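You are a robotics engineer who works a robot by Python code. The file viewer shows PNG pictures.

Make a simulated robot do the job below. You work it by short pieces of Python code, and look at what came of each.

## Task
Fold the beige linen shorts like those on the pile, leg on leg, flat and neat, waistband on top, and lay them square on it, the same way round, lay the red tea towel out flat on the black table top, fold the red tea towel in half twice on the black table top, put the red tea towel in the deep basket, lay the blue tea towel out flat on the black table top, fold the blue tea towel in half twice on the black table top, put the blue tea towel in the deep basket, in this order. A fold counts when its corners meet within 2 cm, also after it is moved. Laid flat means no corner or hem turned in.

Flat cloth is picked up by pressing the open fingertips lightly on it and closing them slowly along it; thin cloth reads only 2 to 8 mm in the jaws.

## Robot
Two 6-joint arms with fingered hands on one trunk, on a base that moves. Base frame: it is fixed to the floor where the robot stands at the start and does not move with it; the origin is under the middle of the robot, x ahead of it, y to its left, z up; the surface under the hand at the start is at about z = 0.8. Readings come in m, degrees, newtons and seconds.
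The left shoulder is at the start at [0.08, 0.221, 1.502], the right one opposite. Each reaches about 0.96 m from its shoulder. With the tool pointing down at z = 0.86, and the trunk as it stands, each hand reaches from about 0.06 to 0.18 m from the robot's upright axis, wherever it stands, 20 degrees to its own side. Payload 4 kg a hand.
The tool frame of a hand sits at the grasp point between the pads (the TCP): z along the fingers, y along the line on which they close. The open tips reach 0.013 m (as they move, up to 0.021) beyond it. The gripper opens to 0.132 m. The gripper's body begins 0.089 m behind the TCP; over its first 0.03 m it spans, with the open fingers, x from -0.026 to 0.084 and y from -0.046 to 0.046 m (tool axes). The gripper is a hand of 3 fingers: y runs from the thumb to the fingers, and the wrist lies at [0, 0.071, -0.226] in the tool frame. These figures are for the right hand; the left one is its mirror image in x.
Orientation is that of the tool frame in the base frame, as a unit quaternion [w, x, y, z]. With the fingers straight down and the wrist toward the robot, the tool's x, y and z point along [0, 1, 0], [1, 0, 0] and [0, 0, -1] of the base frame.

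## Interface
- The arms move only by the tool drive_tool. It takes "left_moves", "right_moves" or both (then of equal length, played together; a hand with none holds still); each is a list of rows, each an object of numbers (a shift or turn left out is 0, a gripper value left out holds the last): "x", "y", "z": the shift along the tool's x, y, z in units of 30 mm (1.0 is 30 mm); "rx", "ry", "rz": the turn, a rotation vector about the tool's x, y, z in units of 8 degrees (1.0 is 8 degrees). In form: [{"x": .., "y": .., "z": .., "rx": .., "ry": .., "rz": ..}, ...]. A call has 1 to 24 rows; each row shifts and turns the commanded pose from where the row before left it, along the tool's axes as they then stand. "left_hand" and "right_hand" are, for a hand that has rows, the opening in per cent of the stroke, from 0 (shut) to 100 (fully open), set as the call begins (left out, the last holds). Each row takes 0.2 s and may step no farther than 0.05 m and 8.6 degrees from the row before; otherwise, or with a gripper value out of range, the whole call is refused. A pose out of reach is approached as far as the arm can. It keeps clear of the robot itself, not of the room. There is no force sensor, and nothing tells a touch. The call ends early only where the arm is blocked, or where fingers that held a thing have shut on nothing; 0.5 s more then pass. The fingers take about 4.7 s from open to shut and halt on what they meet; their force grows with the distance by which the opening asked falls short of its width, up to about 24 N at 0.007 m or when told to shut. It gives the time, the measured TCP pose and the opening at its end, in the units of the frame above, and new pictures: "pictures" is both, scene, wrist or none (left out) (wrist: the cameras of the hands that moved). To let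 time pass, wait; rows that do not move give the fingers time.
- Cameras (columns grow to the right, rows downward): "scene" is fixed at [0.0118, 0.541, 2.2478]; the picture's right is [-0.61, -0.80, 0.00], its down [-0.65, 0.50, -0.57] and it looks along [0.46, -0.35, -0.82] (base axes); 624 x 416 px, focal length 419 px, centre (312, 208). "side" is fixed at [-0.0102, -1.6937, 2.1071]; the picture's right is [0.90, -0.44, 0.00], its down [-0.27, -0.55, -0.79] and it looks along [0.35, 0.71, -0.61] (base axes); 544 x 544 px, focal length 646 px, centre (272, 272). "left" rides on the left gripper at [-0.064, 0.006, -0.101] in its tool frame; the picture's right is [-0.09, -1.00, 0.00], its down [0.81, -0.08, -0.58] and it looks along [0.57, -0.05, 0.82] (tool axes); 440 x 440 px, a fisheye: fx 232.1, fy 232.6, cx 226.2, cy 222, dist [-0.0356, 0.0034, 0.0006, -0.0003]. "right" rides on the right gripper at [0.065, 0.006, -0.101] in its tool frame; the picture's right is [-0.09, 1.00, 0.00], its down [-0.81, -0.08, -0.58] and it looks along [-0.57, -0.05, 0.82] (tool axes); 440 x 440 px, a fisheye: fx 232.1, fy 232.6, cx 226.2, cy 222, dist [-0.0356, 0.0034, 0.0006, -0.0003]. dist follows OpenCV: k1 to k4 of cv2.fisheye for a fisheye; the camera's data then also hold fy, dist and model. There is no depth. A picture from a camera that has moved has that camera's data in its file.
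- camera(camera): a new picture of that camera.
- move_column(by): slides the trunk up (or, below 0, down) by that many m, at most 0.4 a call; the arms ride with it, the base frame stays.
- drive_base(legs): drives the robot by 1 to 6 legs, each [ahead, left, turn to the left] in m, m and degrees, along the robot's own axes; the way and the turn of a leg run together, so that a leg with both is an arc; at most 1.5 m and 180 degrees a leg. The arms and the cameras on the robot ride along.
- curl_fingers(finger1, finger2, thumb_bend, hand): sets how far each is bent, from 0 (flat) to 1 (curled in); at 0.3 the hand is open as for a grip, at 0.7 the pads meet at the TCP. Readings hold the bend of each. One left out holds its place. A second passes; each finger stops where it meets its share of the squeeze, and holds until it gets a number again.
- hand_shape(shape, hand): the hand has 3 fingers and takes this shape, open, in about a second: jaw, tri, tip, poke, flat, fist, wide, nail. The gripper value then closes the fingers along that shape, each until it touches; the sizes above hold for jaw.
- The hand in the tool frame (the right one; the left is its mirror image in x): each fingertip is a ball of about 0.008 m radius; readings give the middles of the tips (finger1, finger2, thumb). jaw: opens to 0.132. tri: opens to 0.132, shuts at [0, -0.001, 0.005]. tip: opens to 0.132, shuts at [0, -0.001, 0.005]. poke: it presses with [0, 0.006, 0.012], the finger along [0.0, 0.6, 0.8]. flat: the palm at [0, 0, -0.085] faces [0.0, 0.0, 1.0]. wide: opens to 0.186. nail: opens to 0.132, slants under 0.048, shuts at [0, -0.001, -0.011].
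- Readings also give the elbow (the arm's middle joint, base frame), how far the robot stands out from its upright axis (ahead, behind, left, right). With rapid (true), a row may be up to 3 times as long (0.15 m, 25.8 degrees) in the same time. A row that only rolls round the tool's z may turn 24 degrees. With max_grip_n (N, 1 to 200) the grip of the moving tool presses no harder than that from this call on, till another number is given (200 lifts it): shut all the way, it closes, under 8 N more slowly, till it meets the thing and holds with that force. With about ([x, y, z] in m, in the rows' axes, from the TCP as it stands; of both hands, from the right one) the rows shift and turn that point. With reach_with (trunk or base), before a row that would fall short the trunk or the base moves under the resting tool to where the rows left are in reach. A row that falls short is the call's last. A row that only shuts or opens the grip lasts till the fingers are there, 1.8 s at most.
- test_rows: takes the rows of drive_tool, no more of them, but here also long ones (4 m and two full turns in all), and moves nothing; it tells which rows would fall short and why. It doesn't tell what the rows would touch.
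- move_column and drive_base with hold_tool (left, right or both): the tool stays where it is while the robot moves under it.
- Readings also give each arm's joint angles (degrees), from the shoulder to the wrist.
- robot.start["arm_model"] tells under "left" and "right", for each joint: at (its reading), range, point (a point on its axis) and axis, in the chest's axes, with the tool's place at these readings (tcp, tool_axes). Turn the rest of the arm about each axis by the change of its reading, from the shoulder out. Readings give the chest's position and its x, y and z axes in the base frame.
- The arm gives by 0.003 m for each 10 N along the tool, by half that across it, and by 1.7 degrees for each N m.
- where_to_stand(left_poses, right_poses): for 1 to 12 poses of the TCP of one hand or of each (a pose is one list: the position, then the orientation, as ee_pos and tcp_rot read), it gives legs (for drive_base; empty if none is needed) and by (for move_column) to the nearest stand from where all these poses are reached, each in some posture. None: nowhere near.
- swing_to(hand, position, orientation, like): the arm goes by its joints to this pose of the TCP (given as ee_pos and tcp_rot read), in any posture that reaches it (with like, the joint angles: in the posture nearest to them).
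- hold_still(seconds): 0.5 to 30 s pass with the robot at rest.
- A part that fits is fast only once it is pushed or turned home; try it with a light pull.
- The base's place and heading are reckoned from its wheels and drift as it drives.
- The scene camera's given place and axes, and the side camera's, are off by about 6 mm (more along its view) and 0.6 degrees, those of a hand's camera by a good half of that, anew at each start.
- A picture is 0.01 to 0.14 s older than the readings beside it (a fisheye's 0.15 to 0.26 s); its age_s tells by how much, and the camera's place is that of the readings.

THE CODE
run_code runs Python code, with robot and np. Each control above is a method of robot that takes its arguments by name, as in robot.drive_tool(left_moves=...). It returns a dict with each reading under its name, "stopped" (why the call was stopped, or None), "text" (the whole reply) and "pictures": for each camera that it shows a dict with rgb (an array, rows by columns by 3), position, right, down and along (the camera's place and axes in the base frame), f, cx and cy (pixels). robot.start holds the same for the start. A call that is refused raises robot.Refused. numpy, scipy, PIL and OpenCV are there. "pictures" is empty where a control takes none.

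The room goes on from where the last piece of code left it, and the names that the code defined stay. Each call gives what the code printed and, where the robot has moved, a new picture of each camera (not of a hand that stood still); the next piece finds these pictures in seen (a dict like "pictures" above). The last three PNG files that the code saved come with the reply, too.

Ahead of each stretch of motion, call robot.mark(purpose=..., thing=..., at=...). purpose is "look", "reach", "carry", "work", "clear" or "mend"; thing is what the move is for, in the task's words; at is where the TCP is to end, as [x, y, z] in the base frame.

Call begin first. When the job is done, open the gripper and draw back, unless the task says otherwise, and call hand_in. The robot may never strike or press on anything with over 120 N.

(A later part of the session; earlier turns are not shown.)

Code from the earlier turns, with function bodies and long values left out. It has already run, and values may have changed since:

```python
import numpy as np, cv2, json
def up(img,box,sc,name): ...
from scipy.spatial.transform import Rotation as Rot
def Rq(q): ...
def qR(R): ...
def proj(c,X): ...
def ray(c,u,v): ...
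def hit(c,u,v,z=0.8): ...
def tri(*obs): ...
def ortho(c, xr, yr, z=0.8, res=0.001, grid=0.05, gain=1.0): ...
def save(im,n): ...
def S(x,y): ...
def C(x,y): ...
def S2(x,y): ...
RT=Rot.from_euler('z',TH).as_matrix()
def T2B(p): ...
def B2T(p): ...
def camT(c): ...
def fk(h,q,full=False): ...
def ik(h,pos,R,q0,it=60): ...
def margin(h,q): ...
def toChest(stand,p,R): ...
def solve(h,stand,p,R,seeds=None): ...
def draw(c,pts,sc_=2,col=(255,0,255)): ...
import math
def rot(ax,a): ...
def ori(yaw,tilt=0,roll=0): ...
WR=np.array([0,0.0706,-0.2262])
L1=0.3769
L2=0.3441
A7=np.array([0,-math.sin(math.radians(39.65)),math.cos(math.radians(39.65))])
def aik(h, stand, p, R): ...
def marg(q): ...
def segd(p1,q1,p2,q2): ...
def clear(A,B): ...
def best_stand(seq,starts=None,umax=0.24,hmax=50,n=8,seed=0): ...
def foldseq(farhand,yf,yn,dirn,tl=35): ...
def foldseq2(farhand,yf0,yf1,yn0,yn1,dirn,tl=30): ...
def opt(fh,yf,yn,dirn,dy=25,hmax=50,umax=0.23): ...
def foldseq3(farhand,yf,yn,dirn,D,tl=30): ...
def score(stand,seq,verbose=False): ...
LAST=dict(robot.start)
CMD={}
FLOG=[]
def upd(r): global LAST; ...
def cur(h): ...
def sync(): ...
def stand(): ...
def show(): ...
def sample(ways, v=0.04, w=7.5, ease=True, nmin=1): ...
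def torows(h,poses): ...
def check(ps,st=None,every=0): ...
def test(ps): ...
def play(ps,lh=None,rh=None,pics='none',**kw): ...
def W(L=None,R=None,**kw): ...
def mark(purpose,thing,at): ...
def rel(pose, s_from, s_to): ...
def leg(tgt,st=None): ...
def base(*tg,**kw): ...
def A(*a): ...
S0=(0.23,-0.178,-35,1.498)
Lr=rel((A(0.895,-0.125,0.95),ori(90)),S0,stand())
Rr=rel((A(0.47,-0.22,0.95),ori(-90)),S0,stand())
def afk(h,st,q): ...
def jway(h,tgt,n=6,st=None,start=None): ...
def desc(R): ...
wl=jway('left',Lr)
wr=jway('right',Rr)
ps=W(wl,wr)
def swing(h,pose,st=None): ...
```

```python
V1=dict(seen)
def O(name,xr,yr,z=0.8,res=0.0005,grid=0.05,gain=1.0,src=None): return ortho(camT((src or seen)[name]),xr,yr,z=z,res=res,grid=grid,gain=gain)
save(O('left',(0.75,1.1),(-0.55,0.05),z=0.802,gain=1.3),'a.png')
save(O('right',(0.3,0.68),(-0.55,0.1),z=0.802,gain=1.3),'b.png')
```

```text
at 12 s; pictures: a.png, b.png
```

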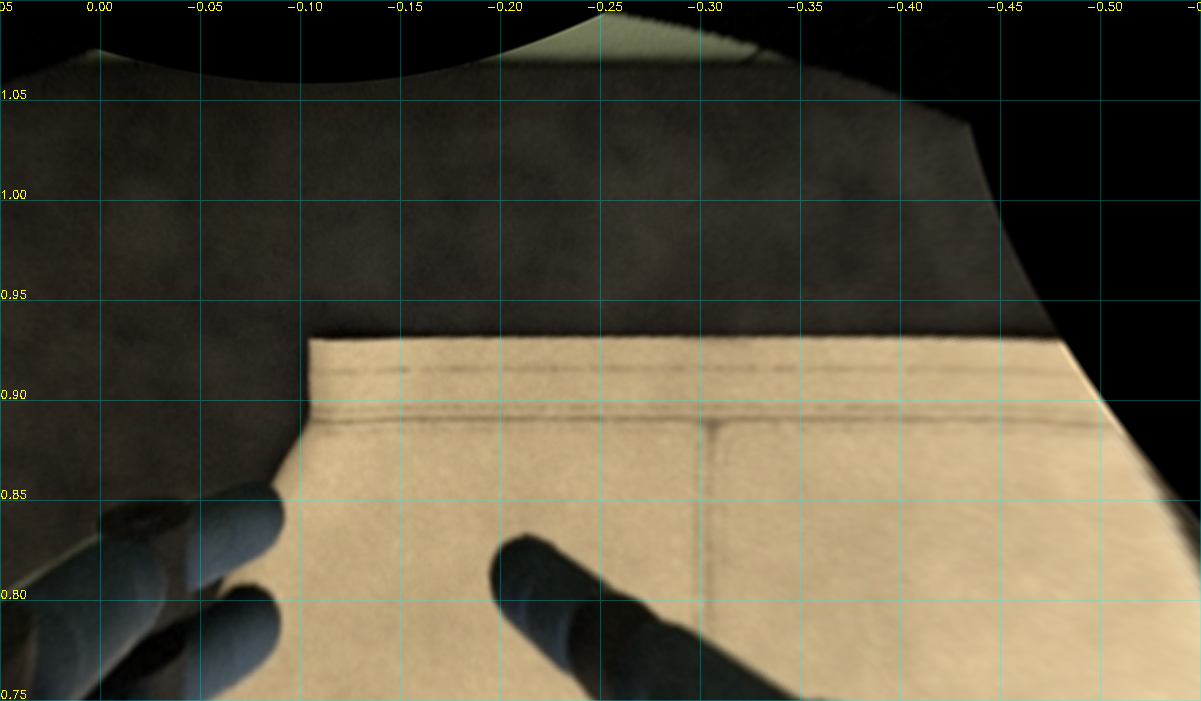

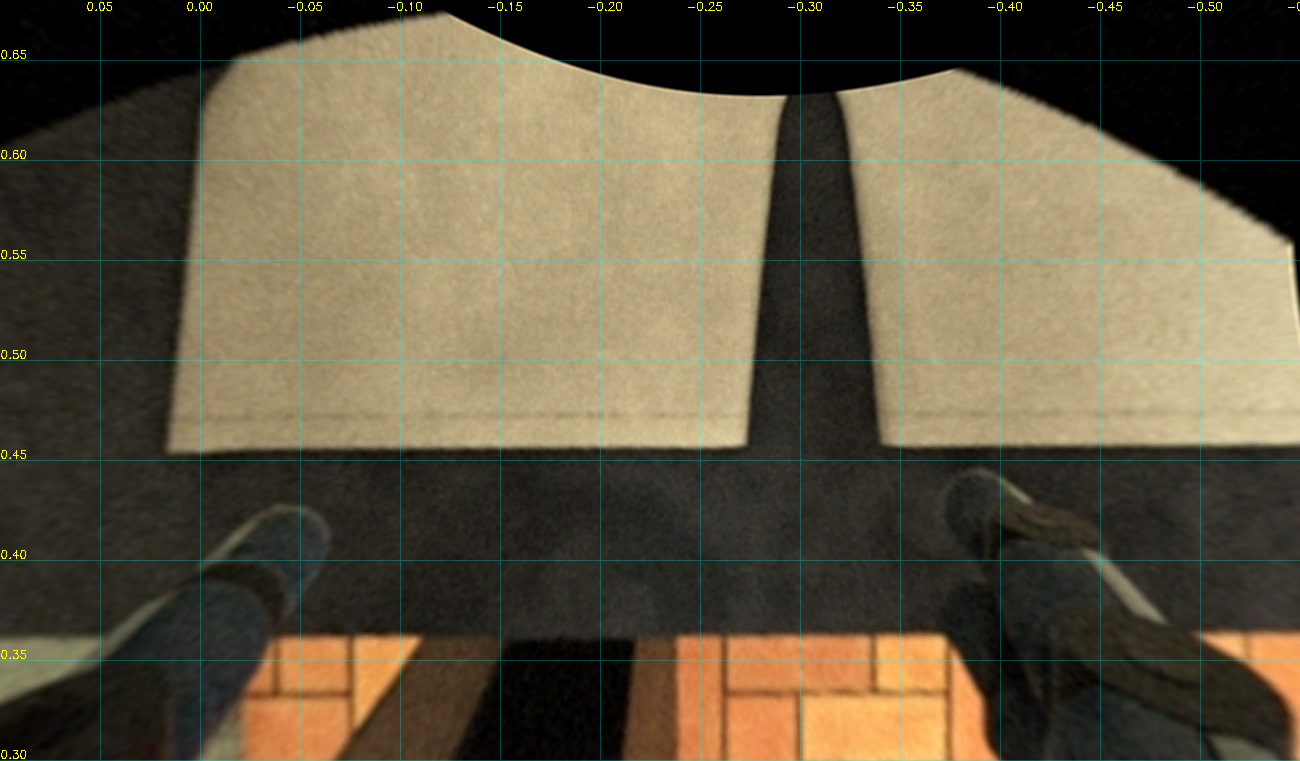

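```python
ps=W([(A(0.905,-0.140,0.91),ori(90)),(A(0.909,-0.140,0.845),ori(90))],[(A(0.475,-0.07,0.90),ori(-90)),(A(0.476,-0.021,0.845),ori(-90))])
check(ps,every=3); test(ps)
```

```text
0 {'left': [33.0, 14.0, 87.0, 40.0, -97.0, 98.0], 'right': [-59.0, -8.0, 112.0, 36.0, -86.0, 117.0]} 0.065
3 {'left': [33.0, 14.0, 82.0, 40.0, -94.0, 96.0], 'right': [-74.0, -0.0, 98.0, 31.0, -74.0, 126.0]} 0.008
6 {'left': [33.0, 16.0, 68.0, 40.0, -84.0, 88.0], 'right': [-82.0, 9.0, 77.0, 31.0, -59.0, 126.0]} -0.004
7 {'left': [33.0, 17.0, 65.0, 40.0, -82.0, 86.0], 'right': [-82.0, 10.0, 75.0, 31.0, -58.0, 126.0]} 0.005
rows 8 margin (17.6, 'left', 0, [33.0, 14.0, 87.0, 40.0, -97.0, 98.0]) clear (-0.014, 5) jump 8 minj4 65
every row is in reach
left fingertips at the last pose, as now bent (base frame): [[0.922, 0.094, 0.84], [0.899, 0.089, 0.84], [0.924, 0.032, 0.841]]
right fingertips at the last pose, as now bent (base frame): [[0.496, 0.015, 0.84], [0.473, 0.01, 0.84], [0.452, 0.158, 0.841]]
at 12 s; pictures: scene, side
```

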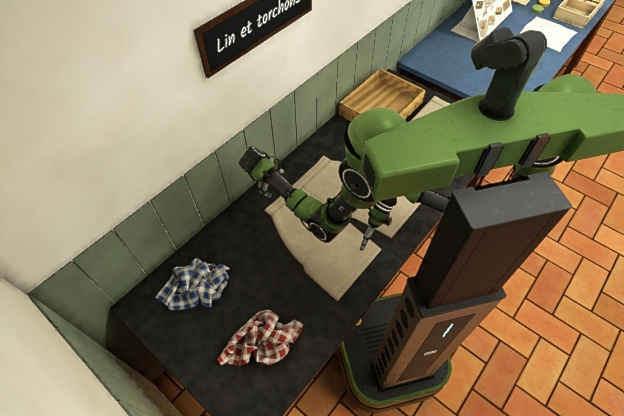

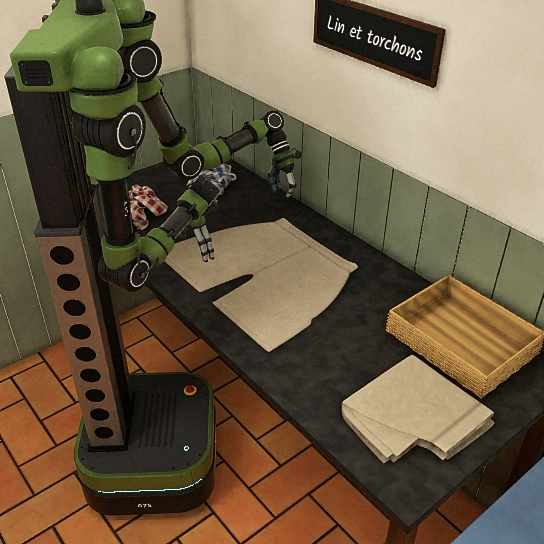

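```python
for yw in(-90,-100,-110):
    for z in(0.815,0.845):
        a=aik('left',stand(),A(0.909,-0.140,z),ori(90))[1]; b=aik('right',stand(),A(0.476,-0.021,z),ori(yw))[1]
        print(yw,z,round(clear(a,b),3),a[1].round(3),b[2].round(3))
ps=W([(A(0.905,-0.140,0.88),ori(90)),(A(0.909,-0.140,0.84),ori(90))],[(A(0.475,-0.13,0.865),ori(-96)),(A(0.476,-0.021,0.84),ori(-102))])
check(ps,every=1)
```

```text
-90 0.815 0.035 [ 0.586 -0.057  1.16 ] [ 0.476 -0.092  1.041]
-90 0.845 0.005 [ 0.576 -0.056  1.155] [ 0.476 -0.092  1.071]
-100 0.815 0.044 [ 0.586 -0.057  1.16 ] [ 0.464 -0.091  1.041]
-100 0.845 0.014 [ 0.576 -0.056  1.155] [ 0.464 -0.091  1.071]
-110 0.815 0.052 [ 0.586 -0.057  1.16 ] [ 0.452 -0.087  1.041]
-110 0.845 0.023 [ 0.576 -0.056  1.155] [ 0.452 -0.087  1.071]
0 {'left': [33.0, 14.0, 85.0, 40.0, -96.0, 97.0], 'right': [-58.0, -9.0, 111.0, 36.0, -85.0, 116.0]} 0.074
1 {'left': [33.0, 14.0, 82.0, 40.0, -93.0, 95.0], 'right': [-62.0, -8.0, 105.0, 35.0, -78.0, 118.0]} 0.068
2 {'left': [33.0, 14.0, 78.0, 40.0, -90.0, 93.0], 'right': [-66.0, -6.0, 99.0, 34.0, -72.0, 120.0]} 0.065
3 {'left': [33.0, 15.0, 74.0, 40.0, -88.0, 91.0], 'right': [-71.0, -3.0, 94.0, 32.0, -66.0, 124.0]} 0.055
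4 {'left': [33.0, 15.0, 70.0, 40.0, -85.0, 89.0], 'right': [-75.0, -0.0, 88.0, 30.0, -60.0, 129.0]} 0.037
5 {'left': [33.0, 16.0, 67.0, 40.0, -83.0, 87.0], 'right': [-79.0, 4.0, 82.0, 28.0, -55.0, 134.0]} 0.026
6 {'left': [33.0, 17.0, 65.0, 40.0, -82.0, 86.0], 'right': [-82.0, 7.0, 78.0, 25.0, -52.0, 138.0]} 0.021
7 {'left': [33.0, 17.0, 64.0, 40.0, -82.0, 86.0], 'right': [-83.0, 8.0, 76.0, 24.0, -51.0, 140.0]} 0.02
rows 8 margin (18.7, 'left', 0, [33.0, 14.0, 85.0, 40.0, -96.0, 97.0]) clear (0.02, 7) jump 7 minj4 64
at 12 s; pictures: none, as the robot has not moved
```

```python
ps=W([(A(0.905,-0.140,0.88),ori(90)),(A(0.909,-0.140,0.838),ori(90))],[(A(0.476,-0.13,0.862),ori(-93)),(A(0.480,-0.021,0.838),ori(-96))],v=0.025)
check(ps)
mark('reach','beige linen shorts',(0.909,-0.14,0.815))
play(ps,rh=33,pics='wrist'); show(); print(FLOG[-2:])
```

```text
rows 12 margin (18.1, 'left', 0, [33.0, 14.0, 86.0, 40.0, -97.0, 97.0]) clear (0.014, 11) jump 4 minj4 64
t 14.9 stand [0.234, -0.182, -35.7, 1.502]
left [0.9087, -0.1394, 0.8385] (89.8, -0.0, -0.2) cmd-meas [0.3, -0.6, -0.5] w 0.0434 bend [0.57, 0.57, 0.57] q [33.7, 16.7, 0.0, 64.8, 40.4, -82.0, 85.8]
right [0.4796, -0.0204, 0.8382] (-96.2, 0.2, -0.0) cmd-meas [0.4, -0.6, -0.2] w 0.0427 bend [0.57, 0.57, 0.57] q [-82.7, 9.7, 0.0, 74.1, 28.5, -53.7, 132.1]
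[('left', 0.0434, [0.57, 0.57, 0.57], [[-0.0122, 0.0293, 0.0052], [0.0121, 0.0305, 0.0048], [-0.0007, -0.0306, 0.0038]]), ('right', 0.0427, [0.57, 0.57, 0.57], [[0.0123, 0.0287, 0.0047], [-0.0113, 0.0288, 0.0054], [-0.0003, -0.0297, 0.0046]])]
at 15 s; pictures: scene, right, left, side
```

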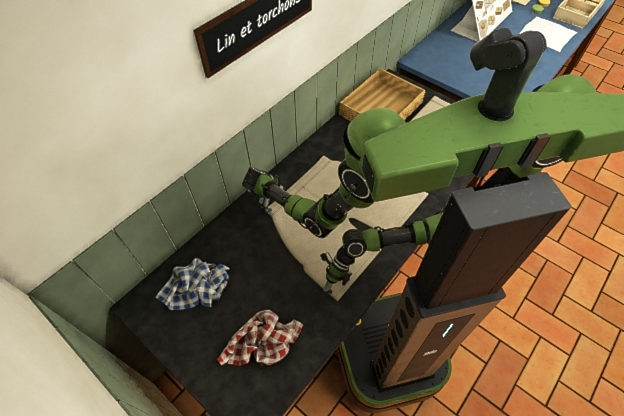

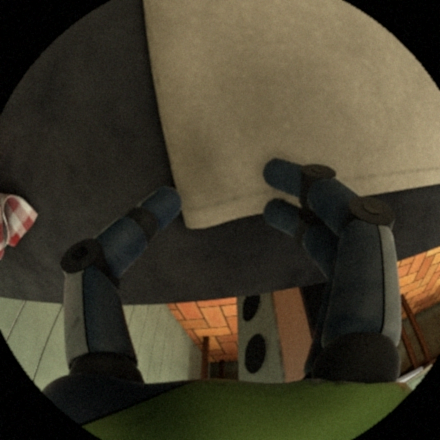

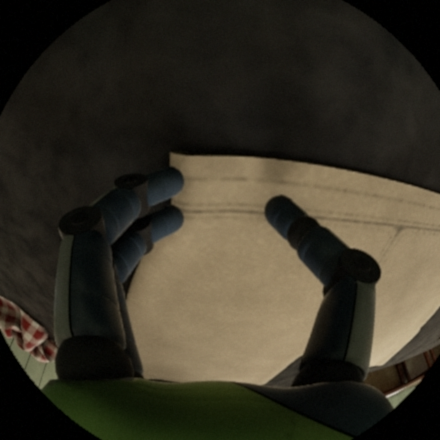

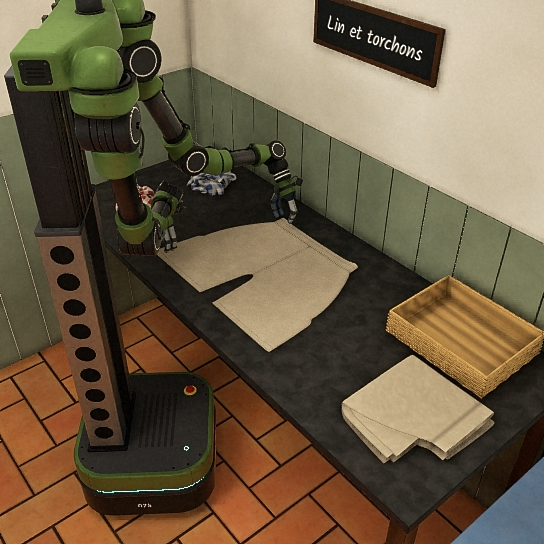

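```python
V2=dict(seen)
def corner(c,u,v,w=4):
    g=cv2.cvtColor(c['rgb'],cv2.COLOR_RGB2GRAY).astype(np.float32)
    p=cv2.cornerSubPix(g,np.array([[[u,v]]],np.float32),(w,w),(-1,-1),(3,40,0.01))[0,0]; return float(p[0]),float(p[1])
def ob(V,n,u,v,ref=True):
    if ref: u,v=corner(V[n],u,v)
    return (camT(V[n]),u,v)
o=[ob(V1,'right',60,186),ob(V2,'right',187,229)]; print([a[1:] for a in o],tri(*o))
o=[ob(V1,'left',196,108),ob(V2,'left',170,152)]; print([a[1:] for a in o],tri(*o))
o=[ob(V1,'left',357,165,False),ob(V2,'left',402,226,False)]; print([a[1:] for a in o],tri(*o))
def tips(h):
    p,R=cur(h); return np.array([p+R@np.array(t) for t in LAST[h+'_fingertips']])
def wview(h,z=None,sc_=2.5,extra=()):
    c=camT(seen[h]); pts=list(tips(h))+list(extra)
    if z: pts+= [A(t[0],t[1],z) for t in tips(h)]
    return draw(c,pts,sc_)
save(wview('left',0.803),'a.png'); save(wview('right',0.803),'b.png')
```

```text
[(59.327945709228516, 185.5395050048828), (185.67115783691406, 226.1982879638672)] (array([0.45421225, 0.01457281, 0.80465116]), [0.0011, 0.0011])
[(195.51763916015625, 107.98174285888672), (169.7057342529297, 151.85446166992188)] (array([ 0.93266158, -0.10579195,  0.81632233]), [0.0005, 0.0005])
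[(357, 165), (402, 226)] (array([ 0.88779984, -0.30794488,  0.8019283 ]), [0.0002, 0.0002])
at 15 s; pictures: a.png, b.png
```

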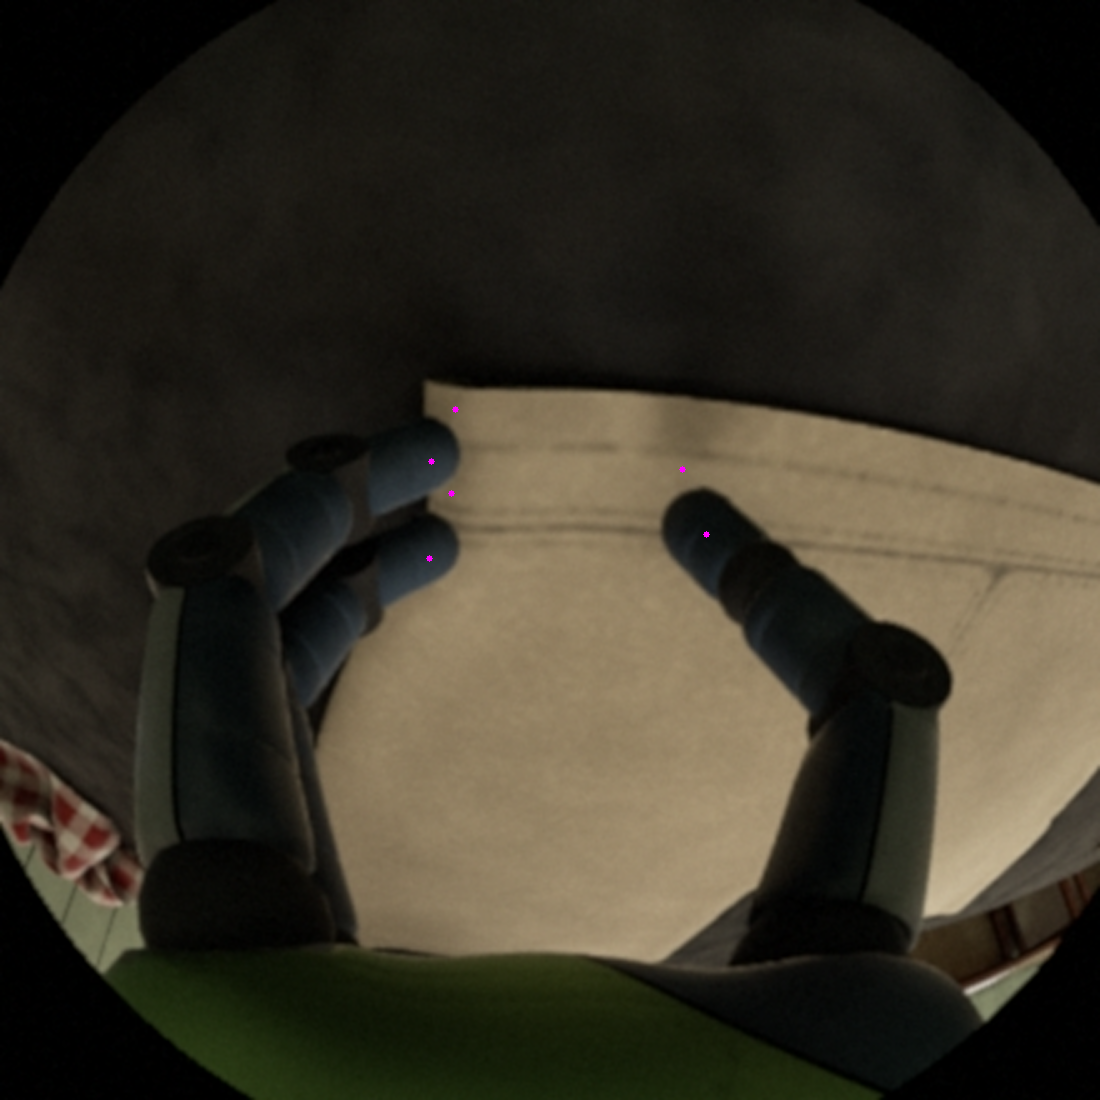

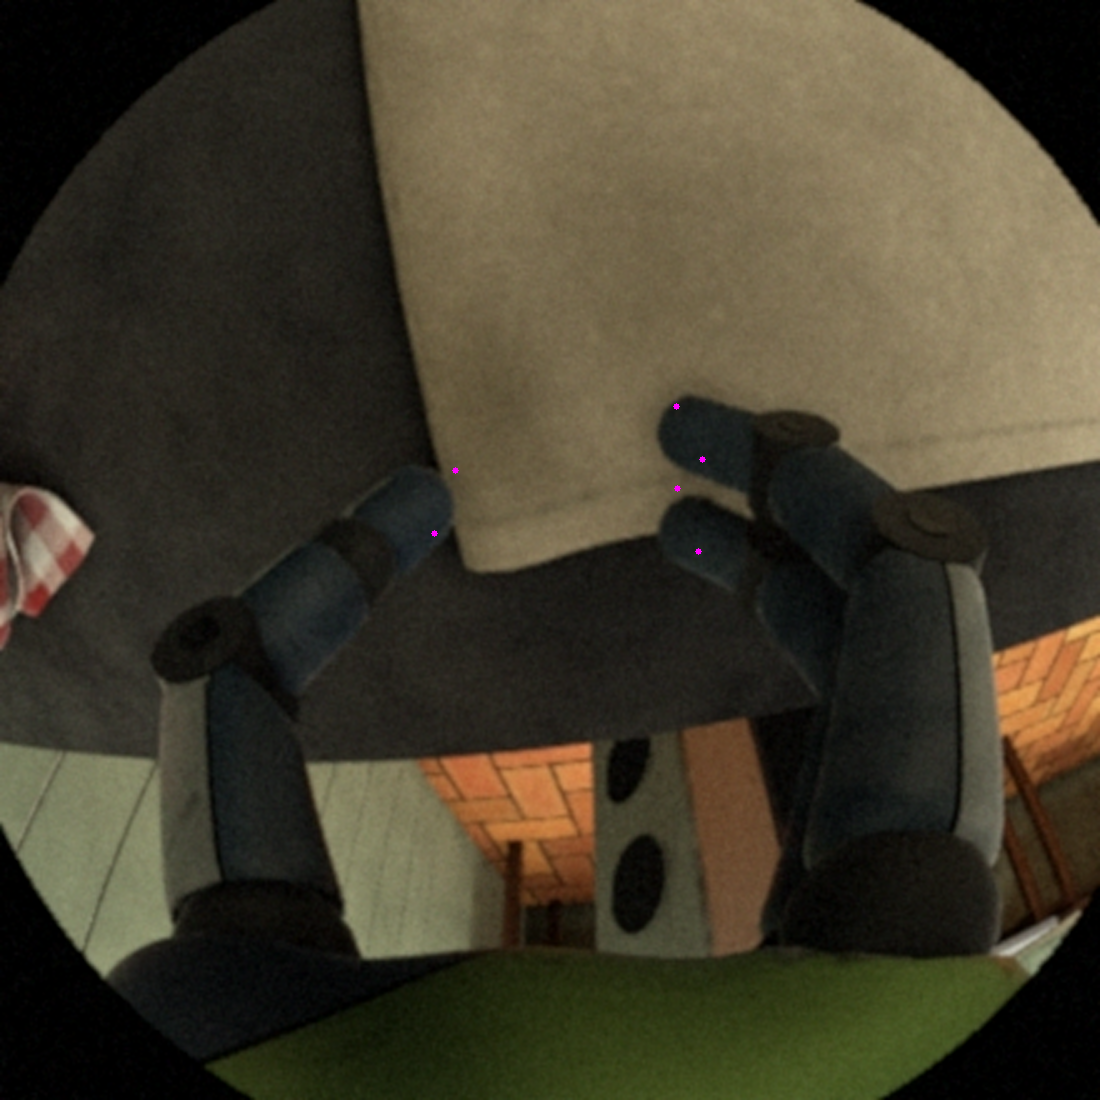

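```python
ps=W([(A(0.909,-0.141,0.8135),ori(90))],[(A(0.478,-0.024,0.8135),ori(-96))],v=0.007)
play(ps,pics='wrist'); show(); print(FLOG[-2:])
```

```text
t 16.7 stand [0.234, -0.182, -35.6, 1.502]
left [0.9088, -0.1398, 0.8161] (89.8, -0.2, -0.3) cmd-meas [0.2, -1.2, -2.6] w 0.0437 bend [0.57, 0.57, 0.57] q [33.7, 18.2, 0.0, 58.5, 41.0, -78.3, 82.6]
right [0.478, -0.0224, 0.8154] (-96.2, 0.2, -0.0) cmd-meas [-0.0, -1.6, -1.9] w 0.043 bend [0.57, 0.57, 0.57] q [-82.6, 10.5, 0.0, 69.2, 30.1, -50.1, 129.4]
[('left', 0.0437, [0.57, 0.57, 0.57], [[-0.0122, 0.0293, 0.0052], [0.0121, 0.0305, 0.0048], [0.0004, -0.0297, 0.0042]]), ('right', 0.043, [0.57, 0.57, 0.57], [[0.0123, 0.0287, 0.0047], [-0.0113, 0.0288, 0.0054], [-0.0003, -0.0297, 0.0046]])]
at 17 s; pictures: scene, right, left, side
```

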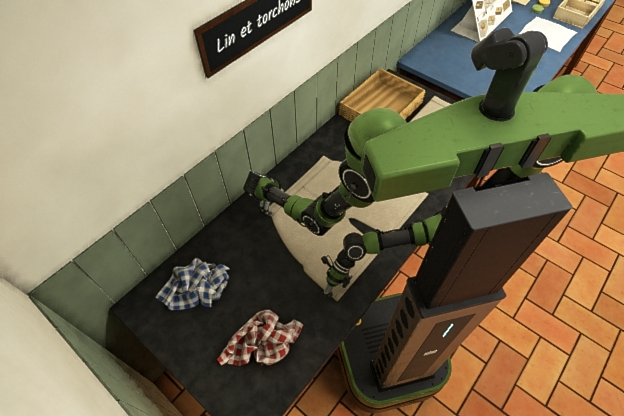

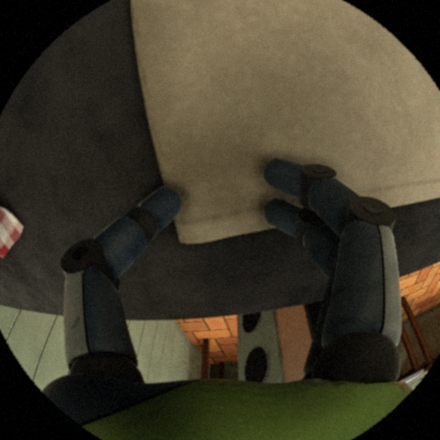

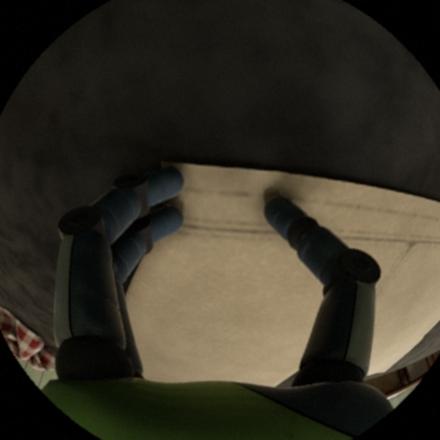

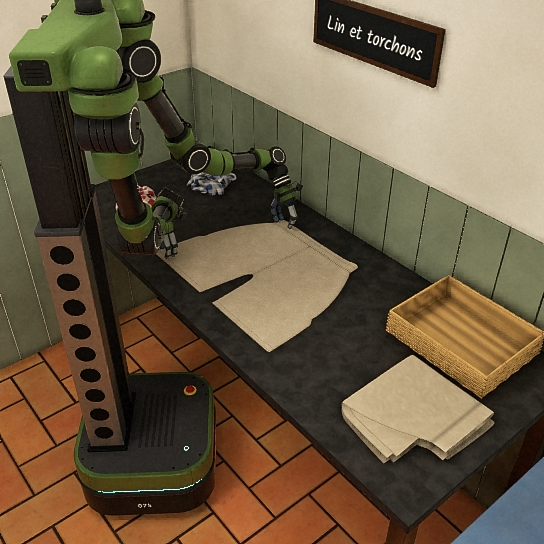

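```python
def lin(h,d,n,pad=0):
    p,R=CMD[h]; return [(p+np.asarray(d)*min(1,(i+1)/n),R) for i in range(n+pad)]
mark('work','beige linen shorts',(0.909,-0.16,0.815))
ps={'left':lin('left',A(0,-0.019,0.0005),7,4),'right':lin('right',A(-0.002,-0.019,0.0003),7,4)}
play(ps,lh=0,rh=0,pics='wrist'); show(); print(FLOG[-2:])
```

```text
t 19.5 stand [0.234, -0.182, -35.6, 1.502]
left [0.9084, -0.1585, 0.8169] (89.8, -0.0, -0.2) cmd-meas [0.6, -1.5, -2.9] w 0.0 bend [0.7, 0.7, 0.69] q [31.4, 18.4, 0.0, 58.4, 41.2, -77.0, 84.3]
right [0.4762, -0.0413, 0.8164] (-96.2, 0.1, 0.2) cmd-meas [-0.2, -1.7, -2.6] w 0.0 bend [0.7, 0.71, 0.71] q [-81.0, 7.8, 0.0, 72.7, 30.6, -51.5, 128.1]
[('left', 0.0, [0.7, 0.7, 0.69], [[-0.0121, 0.0068, 0.0063], [0.0117, 0.0077, 0.0056], [0.0, -0.0119, 0.0053]]), ('right', 0.0, [0.7, 0.71, 0.71], [[0.0119, 0.0078, 0.0065], [-0.0119, 0.006, 0.0045], [0.0001, -0.0081, 0.0033]])]
at 20 s; pictures: scene, right, left, side
```

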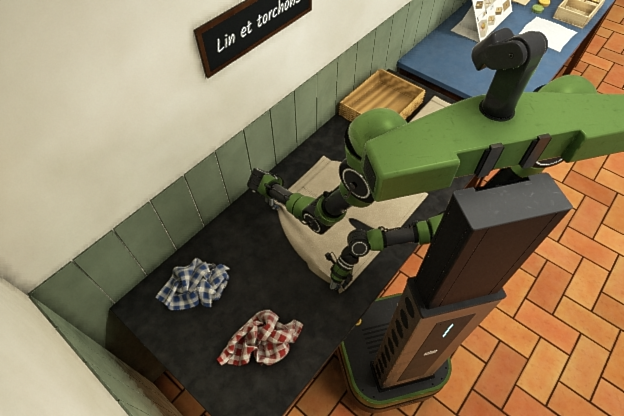

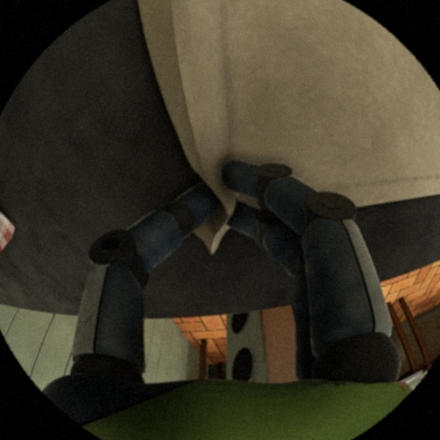

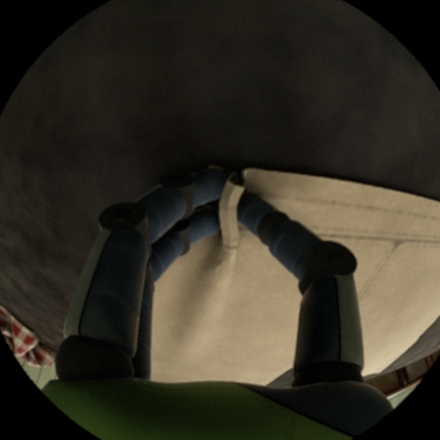

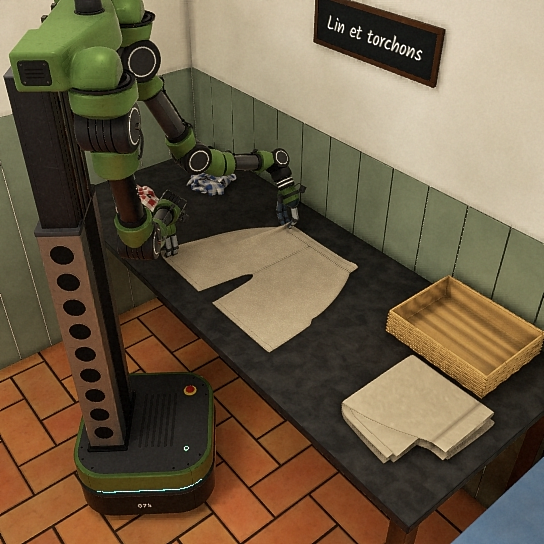

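```python
wl=[(A(0.909,-0.163,0.84),ori(90,2)),(A(0.910,-0.172,0.862),ori(90,5)),(A(0.910,-0.19,0.885),ori(90,10))]
wr=[(A(0.476,-0.085,0.845),ori(-95,-2)),(A(0.476,-0.16,0.895),ori(-93,-6)),(A(0.476,-0.235,0.955),ori(-90,-10))]
ps=W(wl,wr,v=0.018); check(ps,every=2)
st=stand(); S1=(st[0],st[1]-0.23,st[2],st[3])
keep=dict(CMD); CMD['left']=(wl[-1][0]+A(0,-0.23,0),wl[-1][1]); CMD['right']=(wr[-1][0]+A(0,-0.23,0),wr[-1][1])
p2=W([(A(0.909,-0.44,0.86),ori(90,22)),(A(0.908,-0.45,0.828),ori(90,35))],[(A(0.476,-0.535,0.89),ori(-90,-22)),(A(0.476,-0.57,0.828),ori(-86,-35))],v=0.018); check(p2,S1,every=2)
CMD.update(keep)
```

```text
0 {'left': [31.0, 18.0, 59.0, 40.0, -77.0, 85.0], 'right': [-80.0, 6.0, 75.0, 32.0, -53.0, 127.0]} 0.043
2 {'left': [30.0, 17.0, 63.0, 39.0, -79.0, 89.0], 'right': [-76.0, 2.0, 83.0, 33.0, -58.0, 124.0]} 0.04
4 {'left': [29.0, 17.0, 66.0, 37.0, -80.0, 91.0], 'right': [-72.0, -2.0, 90.0, 36.0, -62.0, 121.0]} 0.049
6 {'left': [28.0, 17.0, 67.0, 36.0, -81.0, 93.0], 'right': [-67.0, -5.0, 96.0, 38.0, -67.0, 118.0]} 0.063
8 {'left': [27.0, 17.0, 69.0, 34.0, -82.0, 95.0], 'right': [-62.0, -8.0, 102.0, 41.0, -73.0, 114.0]} 0.068
10 {'left': [25.0, 17.0, 71.0, 32.0, -82.0, 97.0], 'right': [-57.0, -9.0, 107.0, 44.0, -79.0, 111.0]} 0.072
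12 {'left': [24.0, 17.0, 72.0, 30.0, -83.0, 100.0], 'right': [-51.0, -11.0, 111.0, 47.0, -85.0, 108.0]} 0.081
14 {'left': [23.0, 17.0, 72.0, 29.0, -83.0, 101.0], 'right': [-48.0, -11.0, 113.0, 48.0, -89.0, 107.0]} 0.088
rows 15 margin (26.1, 'right', 14, [-48.0, -11.0, 113.0, 48.0, -89.0, 107.0]) clear (0.04, 2) jump 4 minj4 59
0 {'left': [22.0, 18.0, 72.0, 28.0, -83.0, 102.0], 'right': [-46.0, -11.0, 113.0, 49.0, -89.0, 105.0]} 0.096
2 {'left': [19.0, 19.0, 69.0, 24.0, -81.0, 104.0], 'right': [-38.0, -12.0, 108.0, 55.0, -91.0, 96.0]} 0.131
4 {'left': [17.0, 20.0, 65.0, 19.0, -79.0, 106.0], 'right': [-31.0, -12.0, 102.0, 59.0, -94.0, 88.0]} 0.167
6 {'left': [14.0, 23.0, 59.0, 14.0, -76.0, 109.0], 'right': [-24.0, -10.0, 93.0, 63.0, -99.0, 78.0]} 0.206
8 {'left': [10.0, 27.0, 49.0, 8.0, -72.0, 113.0], 'right': [-18.0, -5.0, 80.0, 65.0, -104.0, 69.0]} 0.249
10 {'left': [9.0, 30.0, 40.0, 4.0, -69.0, 115.0], 'right': [-15.0, -2.0, 71.0, 66.0, -106.0, 63.0]} 0.274
rows 11 margin (8.8, 'right', 10, [-15.0, -2.0, 71.0, 66.0, -106.0, 63.0]) clear (0.096, 0) jump 7 minj4 40
at 20 s; pictures: none, as the robot has not moved
```

```python
mark('work','beige linen shorts',(0.909,-0.45,0.828))
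play(ps,pics='wrist'); show()
```

```text
t 23.1 stand [0.234, -0.182, -35.7, 1.502]
left [0.9092, -0.1885, 0.8855] (90.0, 9.7, -0.1) cmd-meas [0.8, -1.5, -0.5] w 0.0002 bend [0.7, 0.7, 0.68] q [23.4, 17.0, 0.0, 73.6, 29.6, -84.2, 101.0]
right [0.475, -0.2343, 0.9549] (-89.9, -9.9, 0.1) cmd-meas [1.0, -0.7, 0.1] w 0.0 bend [0.7, 0.71, 0.72] q [-48.4, -10.8, 0.0, 113.6, 48.3, -88.8, 107.5]
at 23 s; pictures: scene, right, left, side
```

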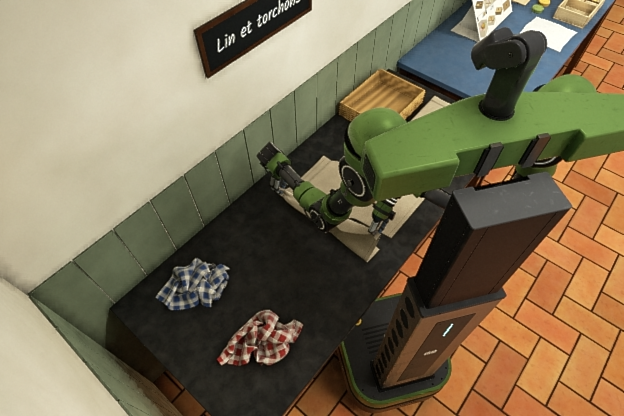

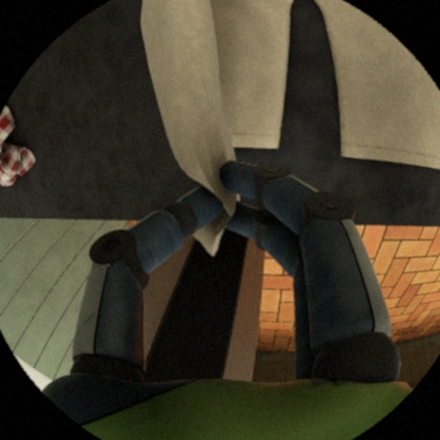

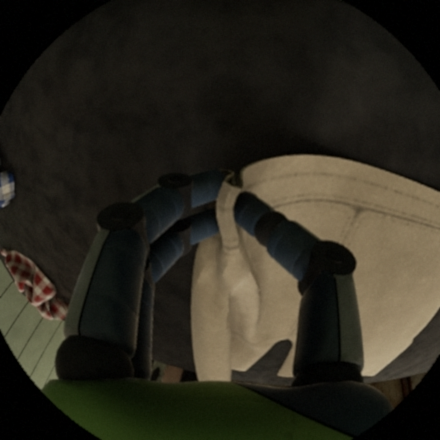

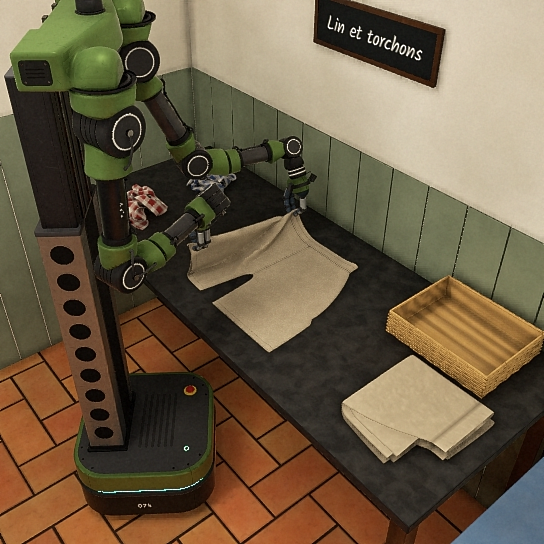

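```python
r=base(S1); show()
```

```text
legs [[0.1341, -0.1869, 0.1]] -> [0.235, -0.417, -35.6, 1.502]
t 26.0 stand [0.235, -0.417, -35.6, 1.502]
left [0.9068, -0.4159, 0.886] (90.3, 9.8, -0.1) cmd-meas [0.0, 0.0, 0.0] w 0.0002 bend [0.7, 0.7, 0.68] q [23.3, 17.0, 0.0, 73.8, 29.6, -84.2, 101.1]
right [0.4732, -0.464, 0.9548] (-89.5, -10.0, 0.1) cmd-meas [0.0, 0.0, 0.0] w 0.0 bend [0.7, 0.71, 0.72] q [-48.3, -10.8, 0.0, 113.6, 48.3, -88.9, 107.6]
at 26 s; pictures: scene, right, left, side
```

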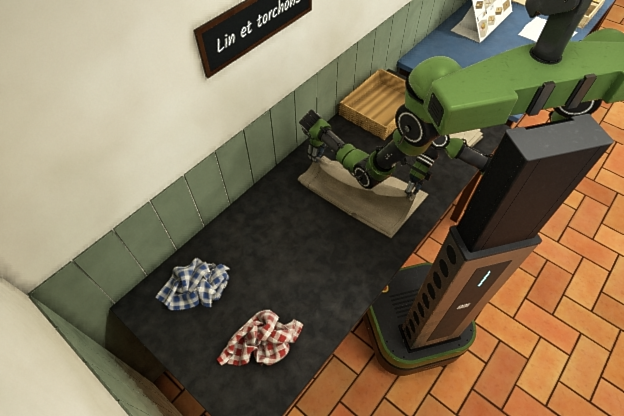

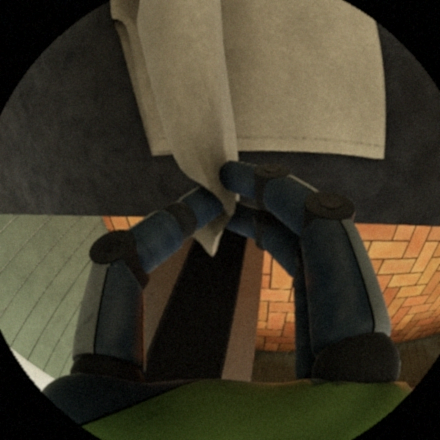

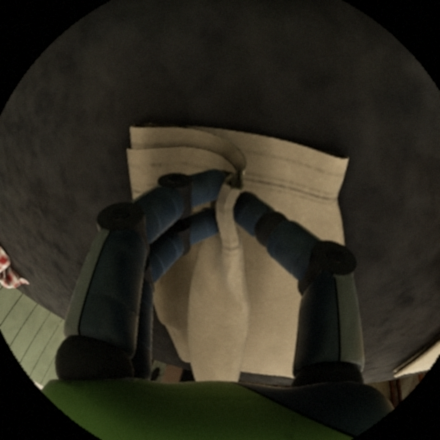

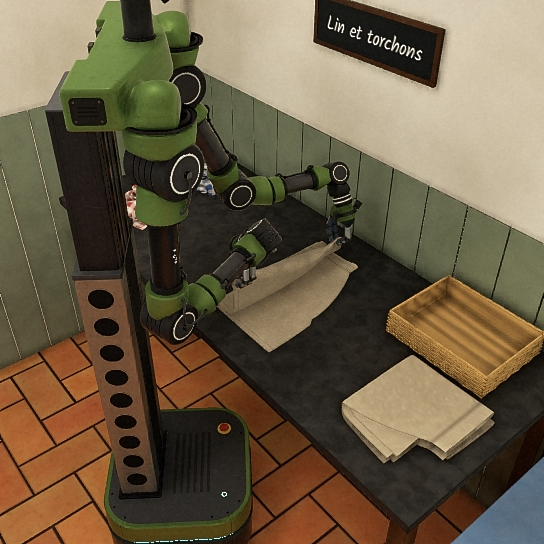

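```python
V3=dict(seen)
for n,u,v in(('left',349,157),('right',384,159),('left',131,126),('right',152,154)):
    o=ob(V3,n,u,v); print(n,o[1:],hit(*o,z=0.803).round(4))
save(O('left',(0.75,1.05),(-0.65,-0.2),z=0.803,gain=1.3),'a.png')
save(O('right',(0.35,0.68),(-0.7,-0.2),z=0.803,gain=1.3),'b.png')
up(seen['side']['rgb'],(200,210,380,370),6,'c.png')
```

```text
left (348.20587158203125, 157.79591369628906) [ 0.9293 -0.5023  0.803 ]
right (383.2882385253906, 158.3506317138672) [ 0.4579 -0.6257  0.803 ]
left (129.59454345703125, 126.20542907714844) [ 0.9288 -0.3086  0.803 ]
right (152.17010498046875, 155.23741149902344) [ 0.4577 -0.34    0.803 ]
at 26 s; pictures: a.png, b.png, c.png
```

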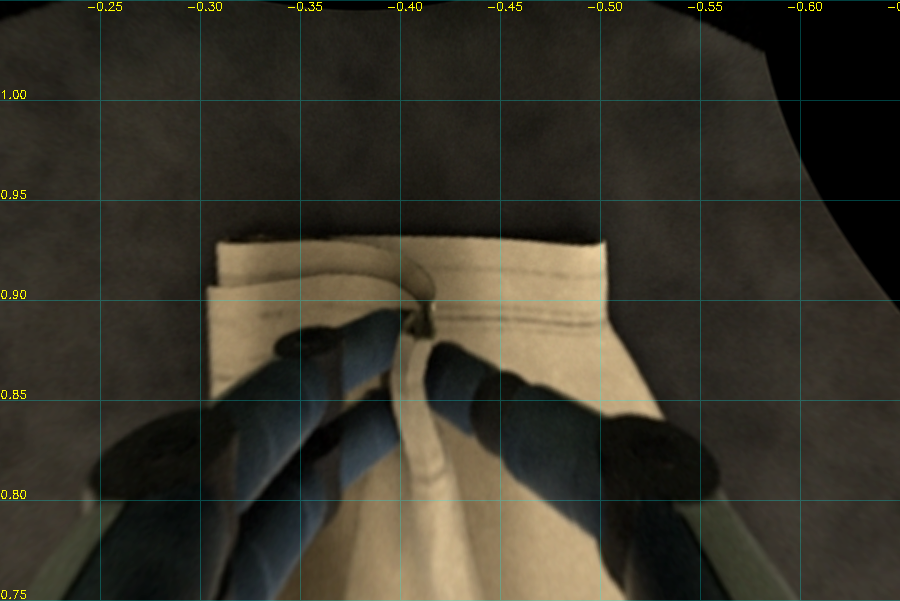

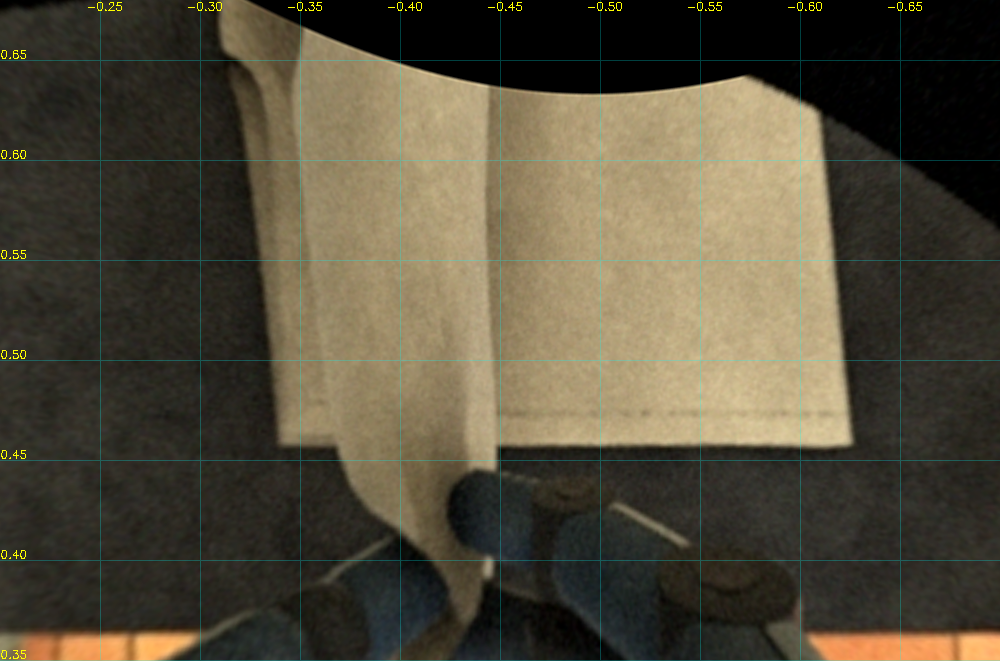

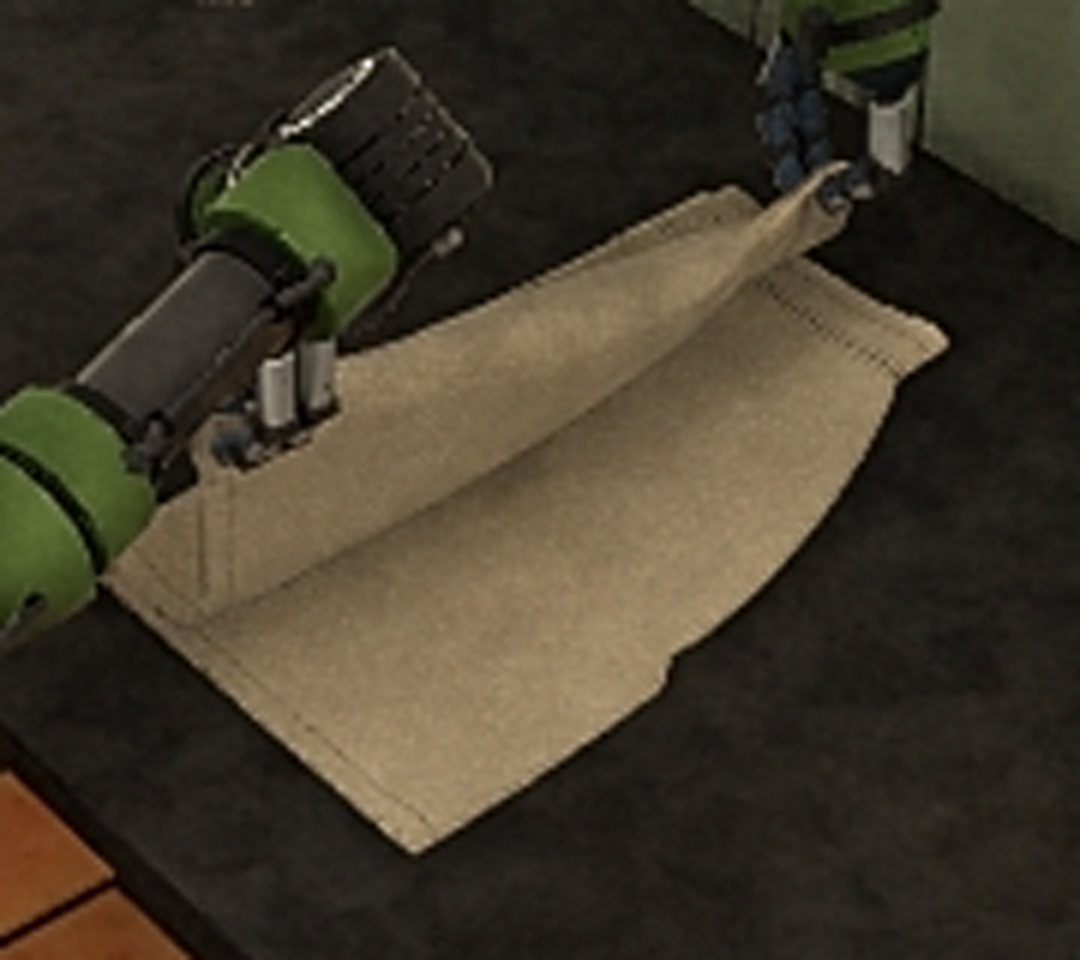

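```python
ps=W([(A(0.907,-0.434,0.857),ori(90,17)),(A(0.907,-0.446,0.826),ori(90,25))],[(A(0.477,-0.532,0.895),ori(-89,-17)),(A(0.479,-0.568,0.826),ori(-86,-25))],v=0.015); check(ps)
play(ps,pics='wrist'); show()
```

```text
rows 13 margin (15.4, 'right', 12, [-21.0, -5.0, 80.0, 60.0, -100.0, 68.0]) clear (0.092, 0) jump 4 minj4 52
t 29.4 stand [0.235, -0.416, -35.5, 1.502]
left [0.9072, -0.4454, 0.8268] (90.1, 24.9, -0.2) cmd-meas [-0.2, -0.6, -0.8] w 0.0006 bend [0.7, 0.7, 0.68] q [13.2, 24.9, 0.0, 51.8, 14.7, -71.1, 108.2]
right [0.4788, -0.5672, 0.8272] (-86.1, -24.6, -0.0) cmd-meas [0.2, -0.8, -1.2] w 0.0 bend [0.71, 0.71, 0.72] q [-20.5, -4.8, 0.0, 80.4, 60.2, -100.0, 68.5]
at 29 s; pictures: scene, right, left, side
```

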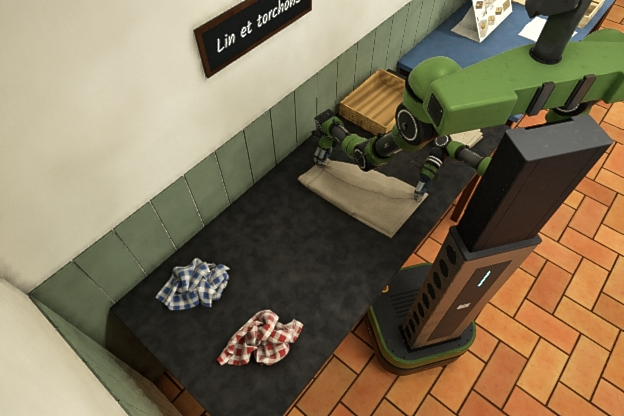

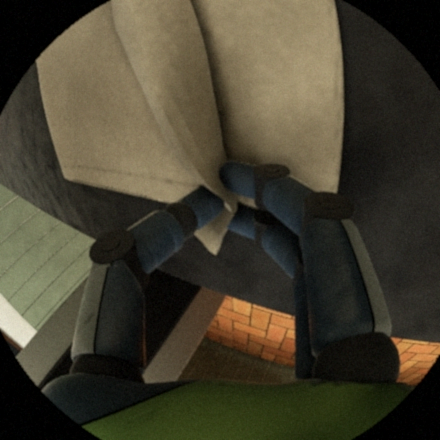

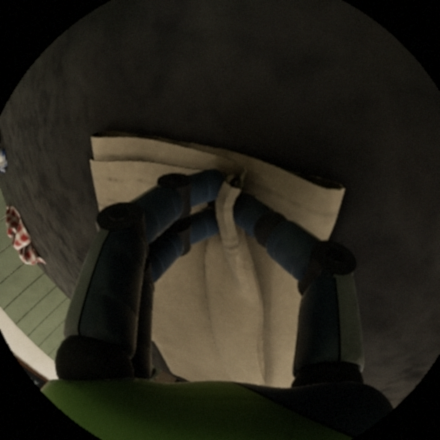

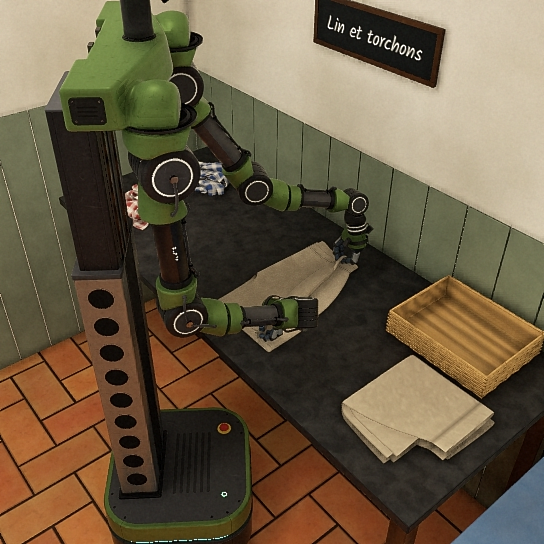

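```python
V4=dict(seen)
save(O('left',(0.65,1.0),(-0.65,-0.25),z=0.806,gain=1.5),'a.png')
save(O('right',(0.38,0.7),(-0.7,-0.25),z=0.806,gain=1.3),'b.png')
save(O('scene',(0.38,1.0),(-0.7,-0.2),z=0.806,res=0.0007),'c.png')
```

```text
at 29 s; pictures: a.png, b.png, c.png
```

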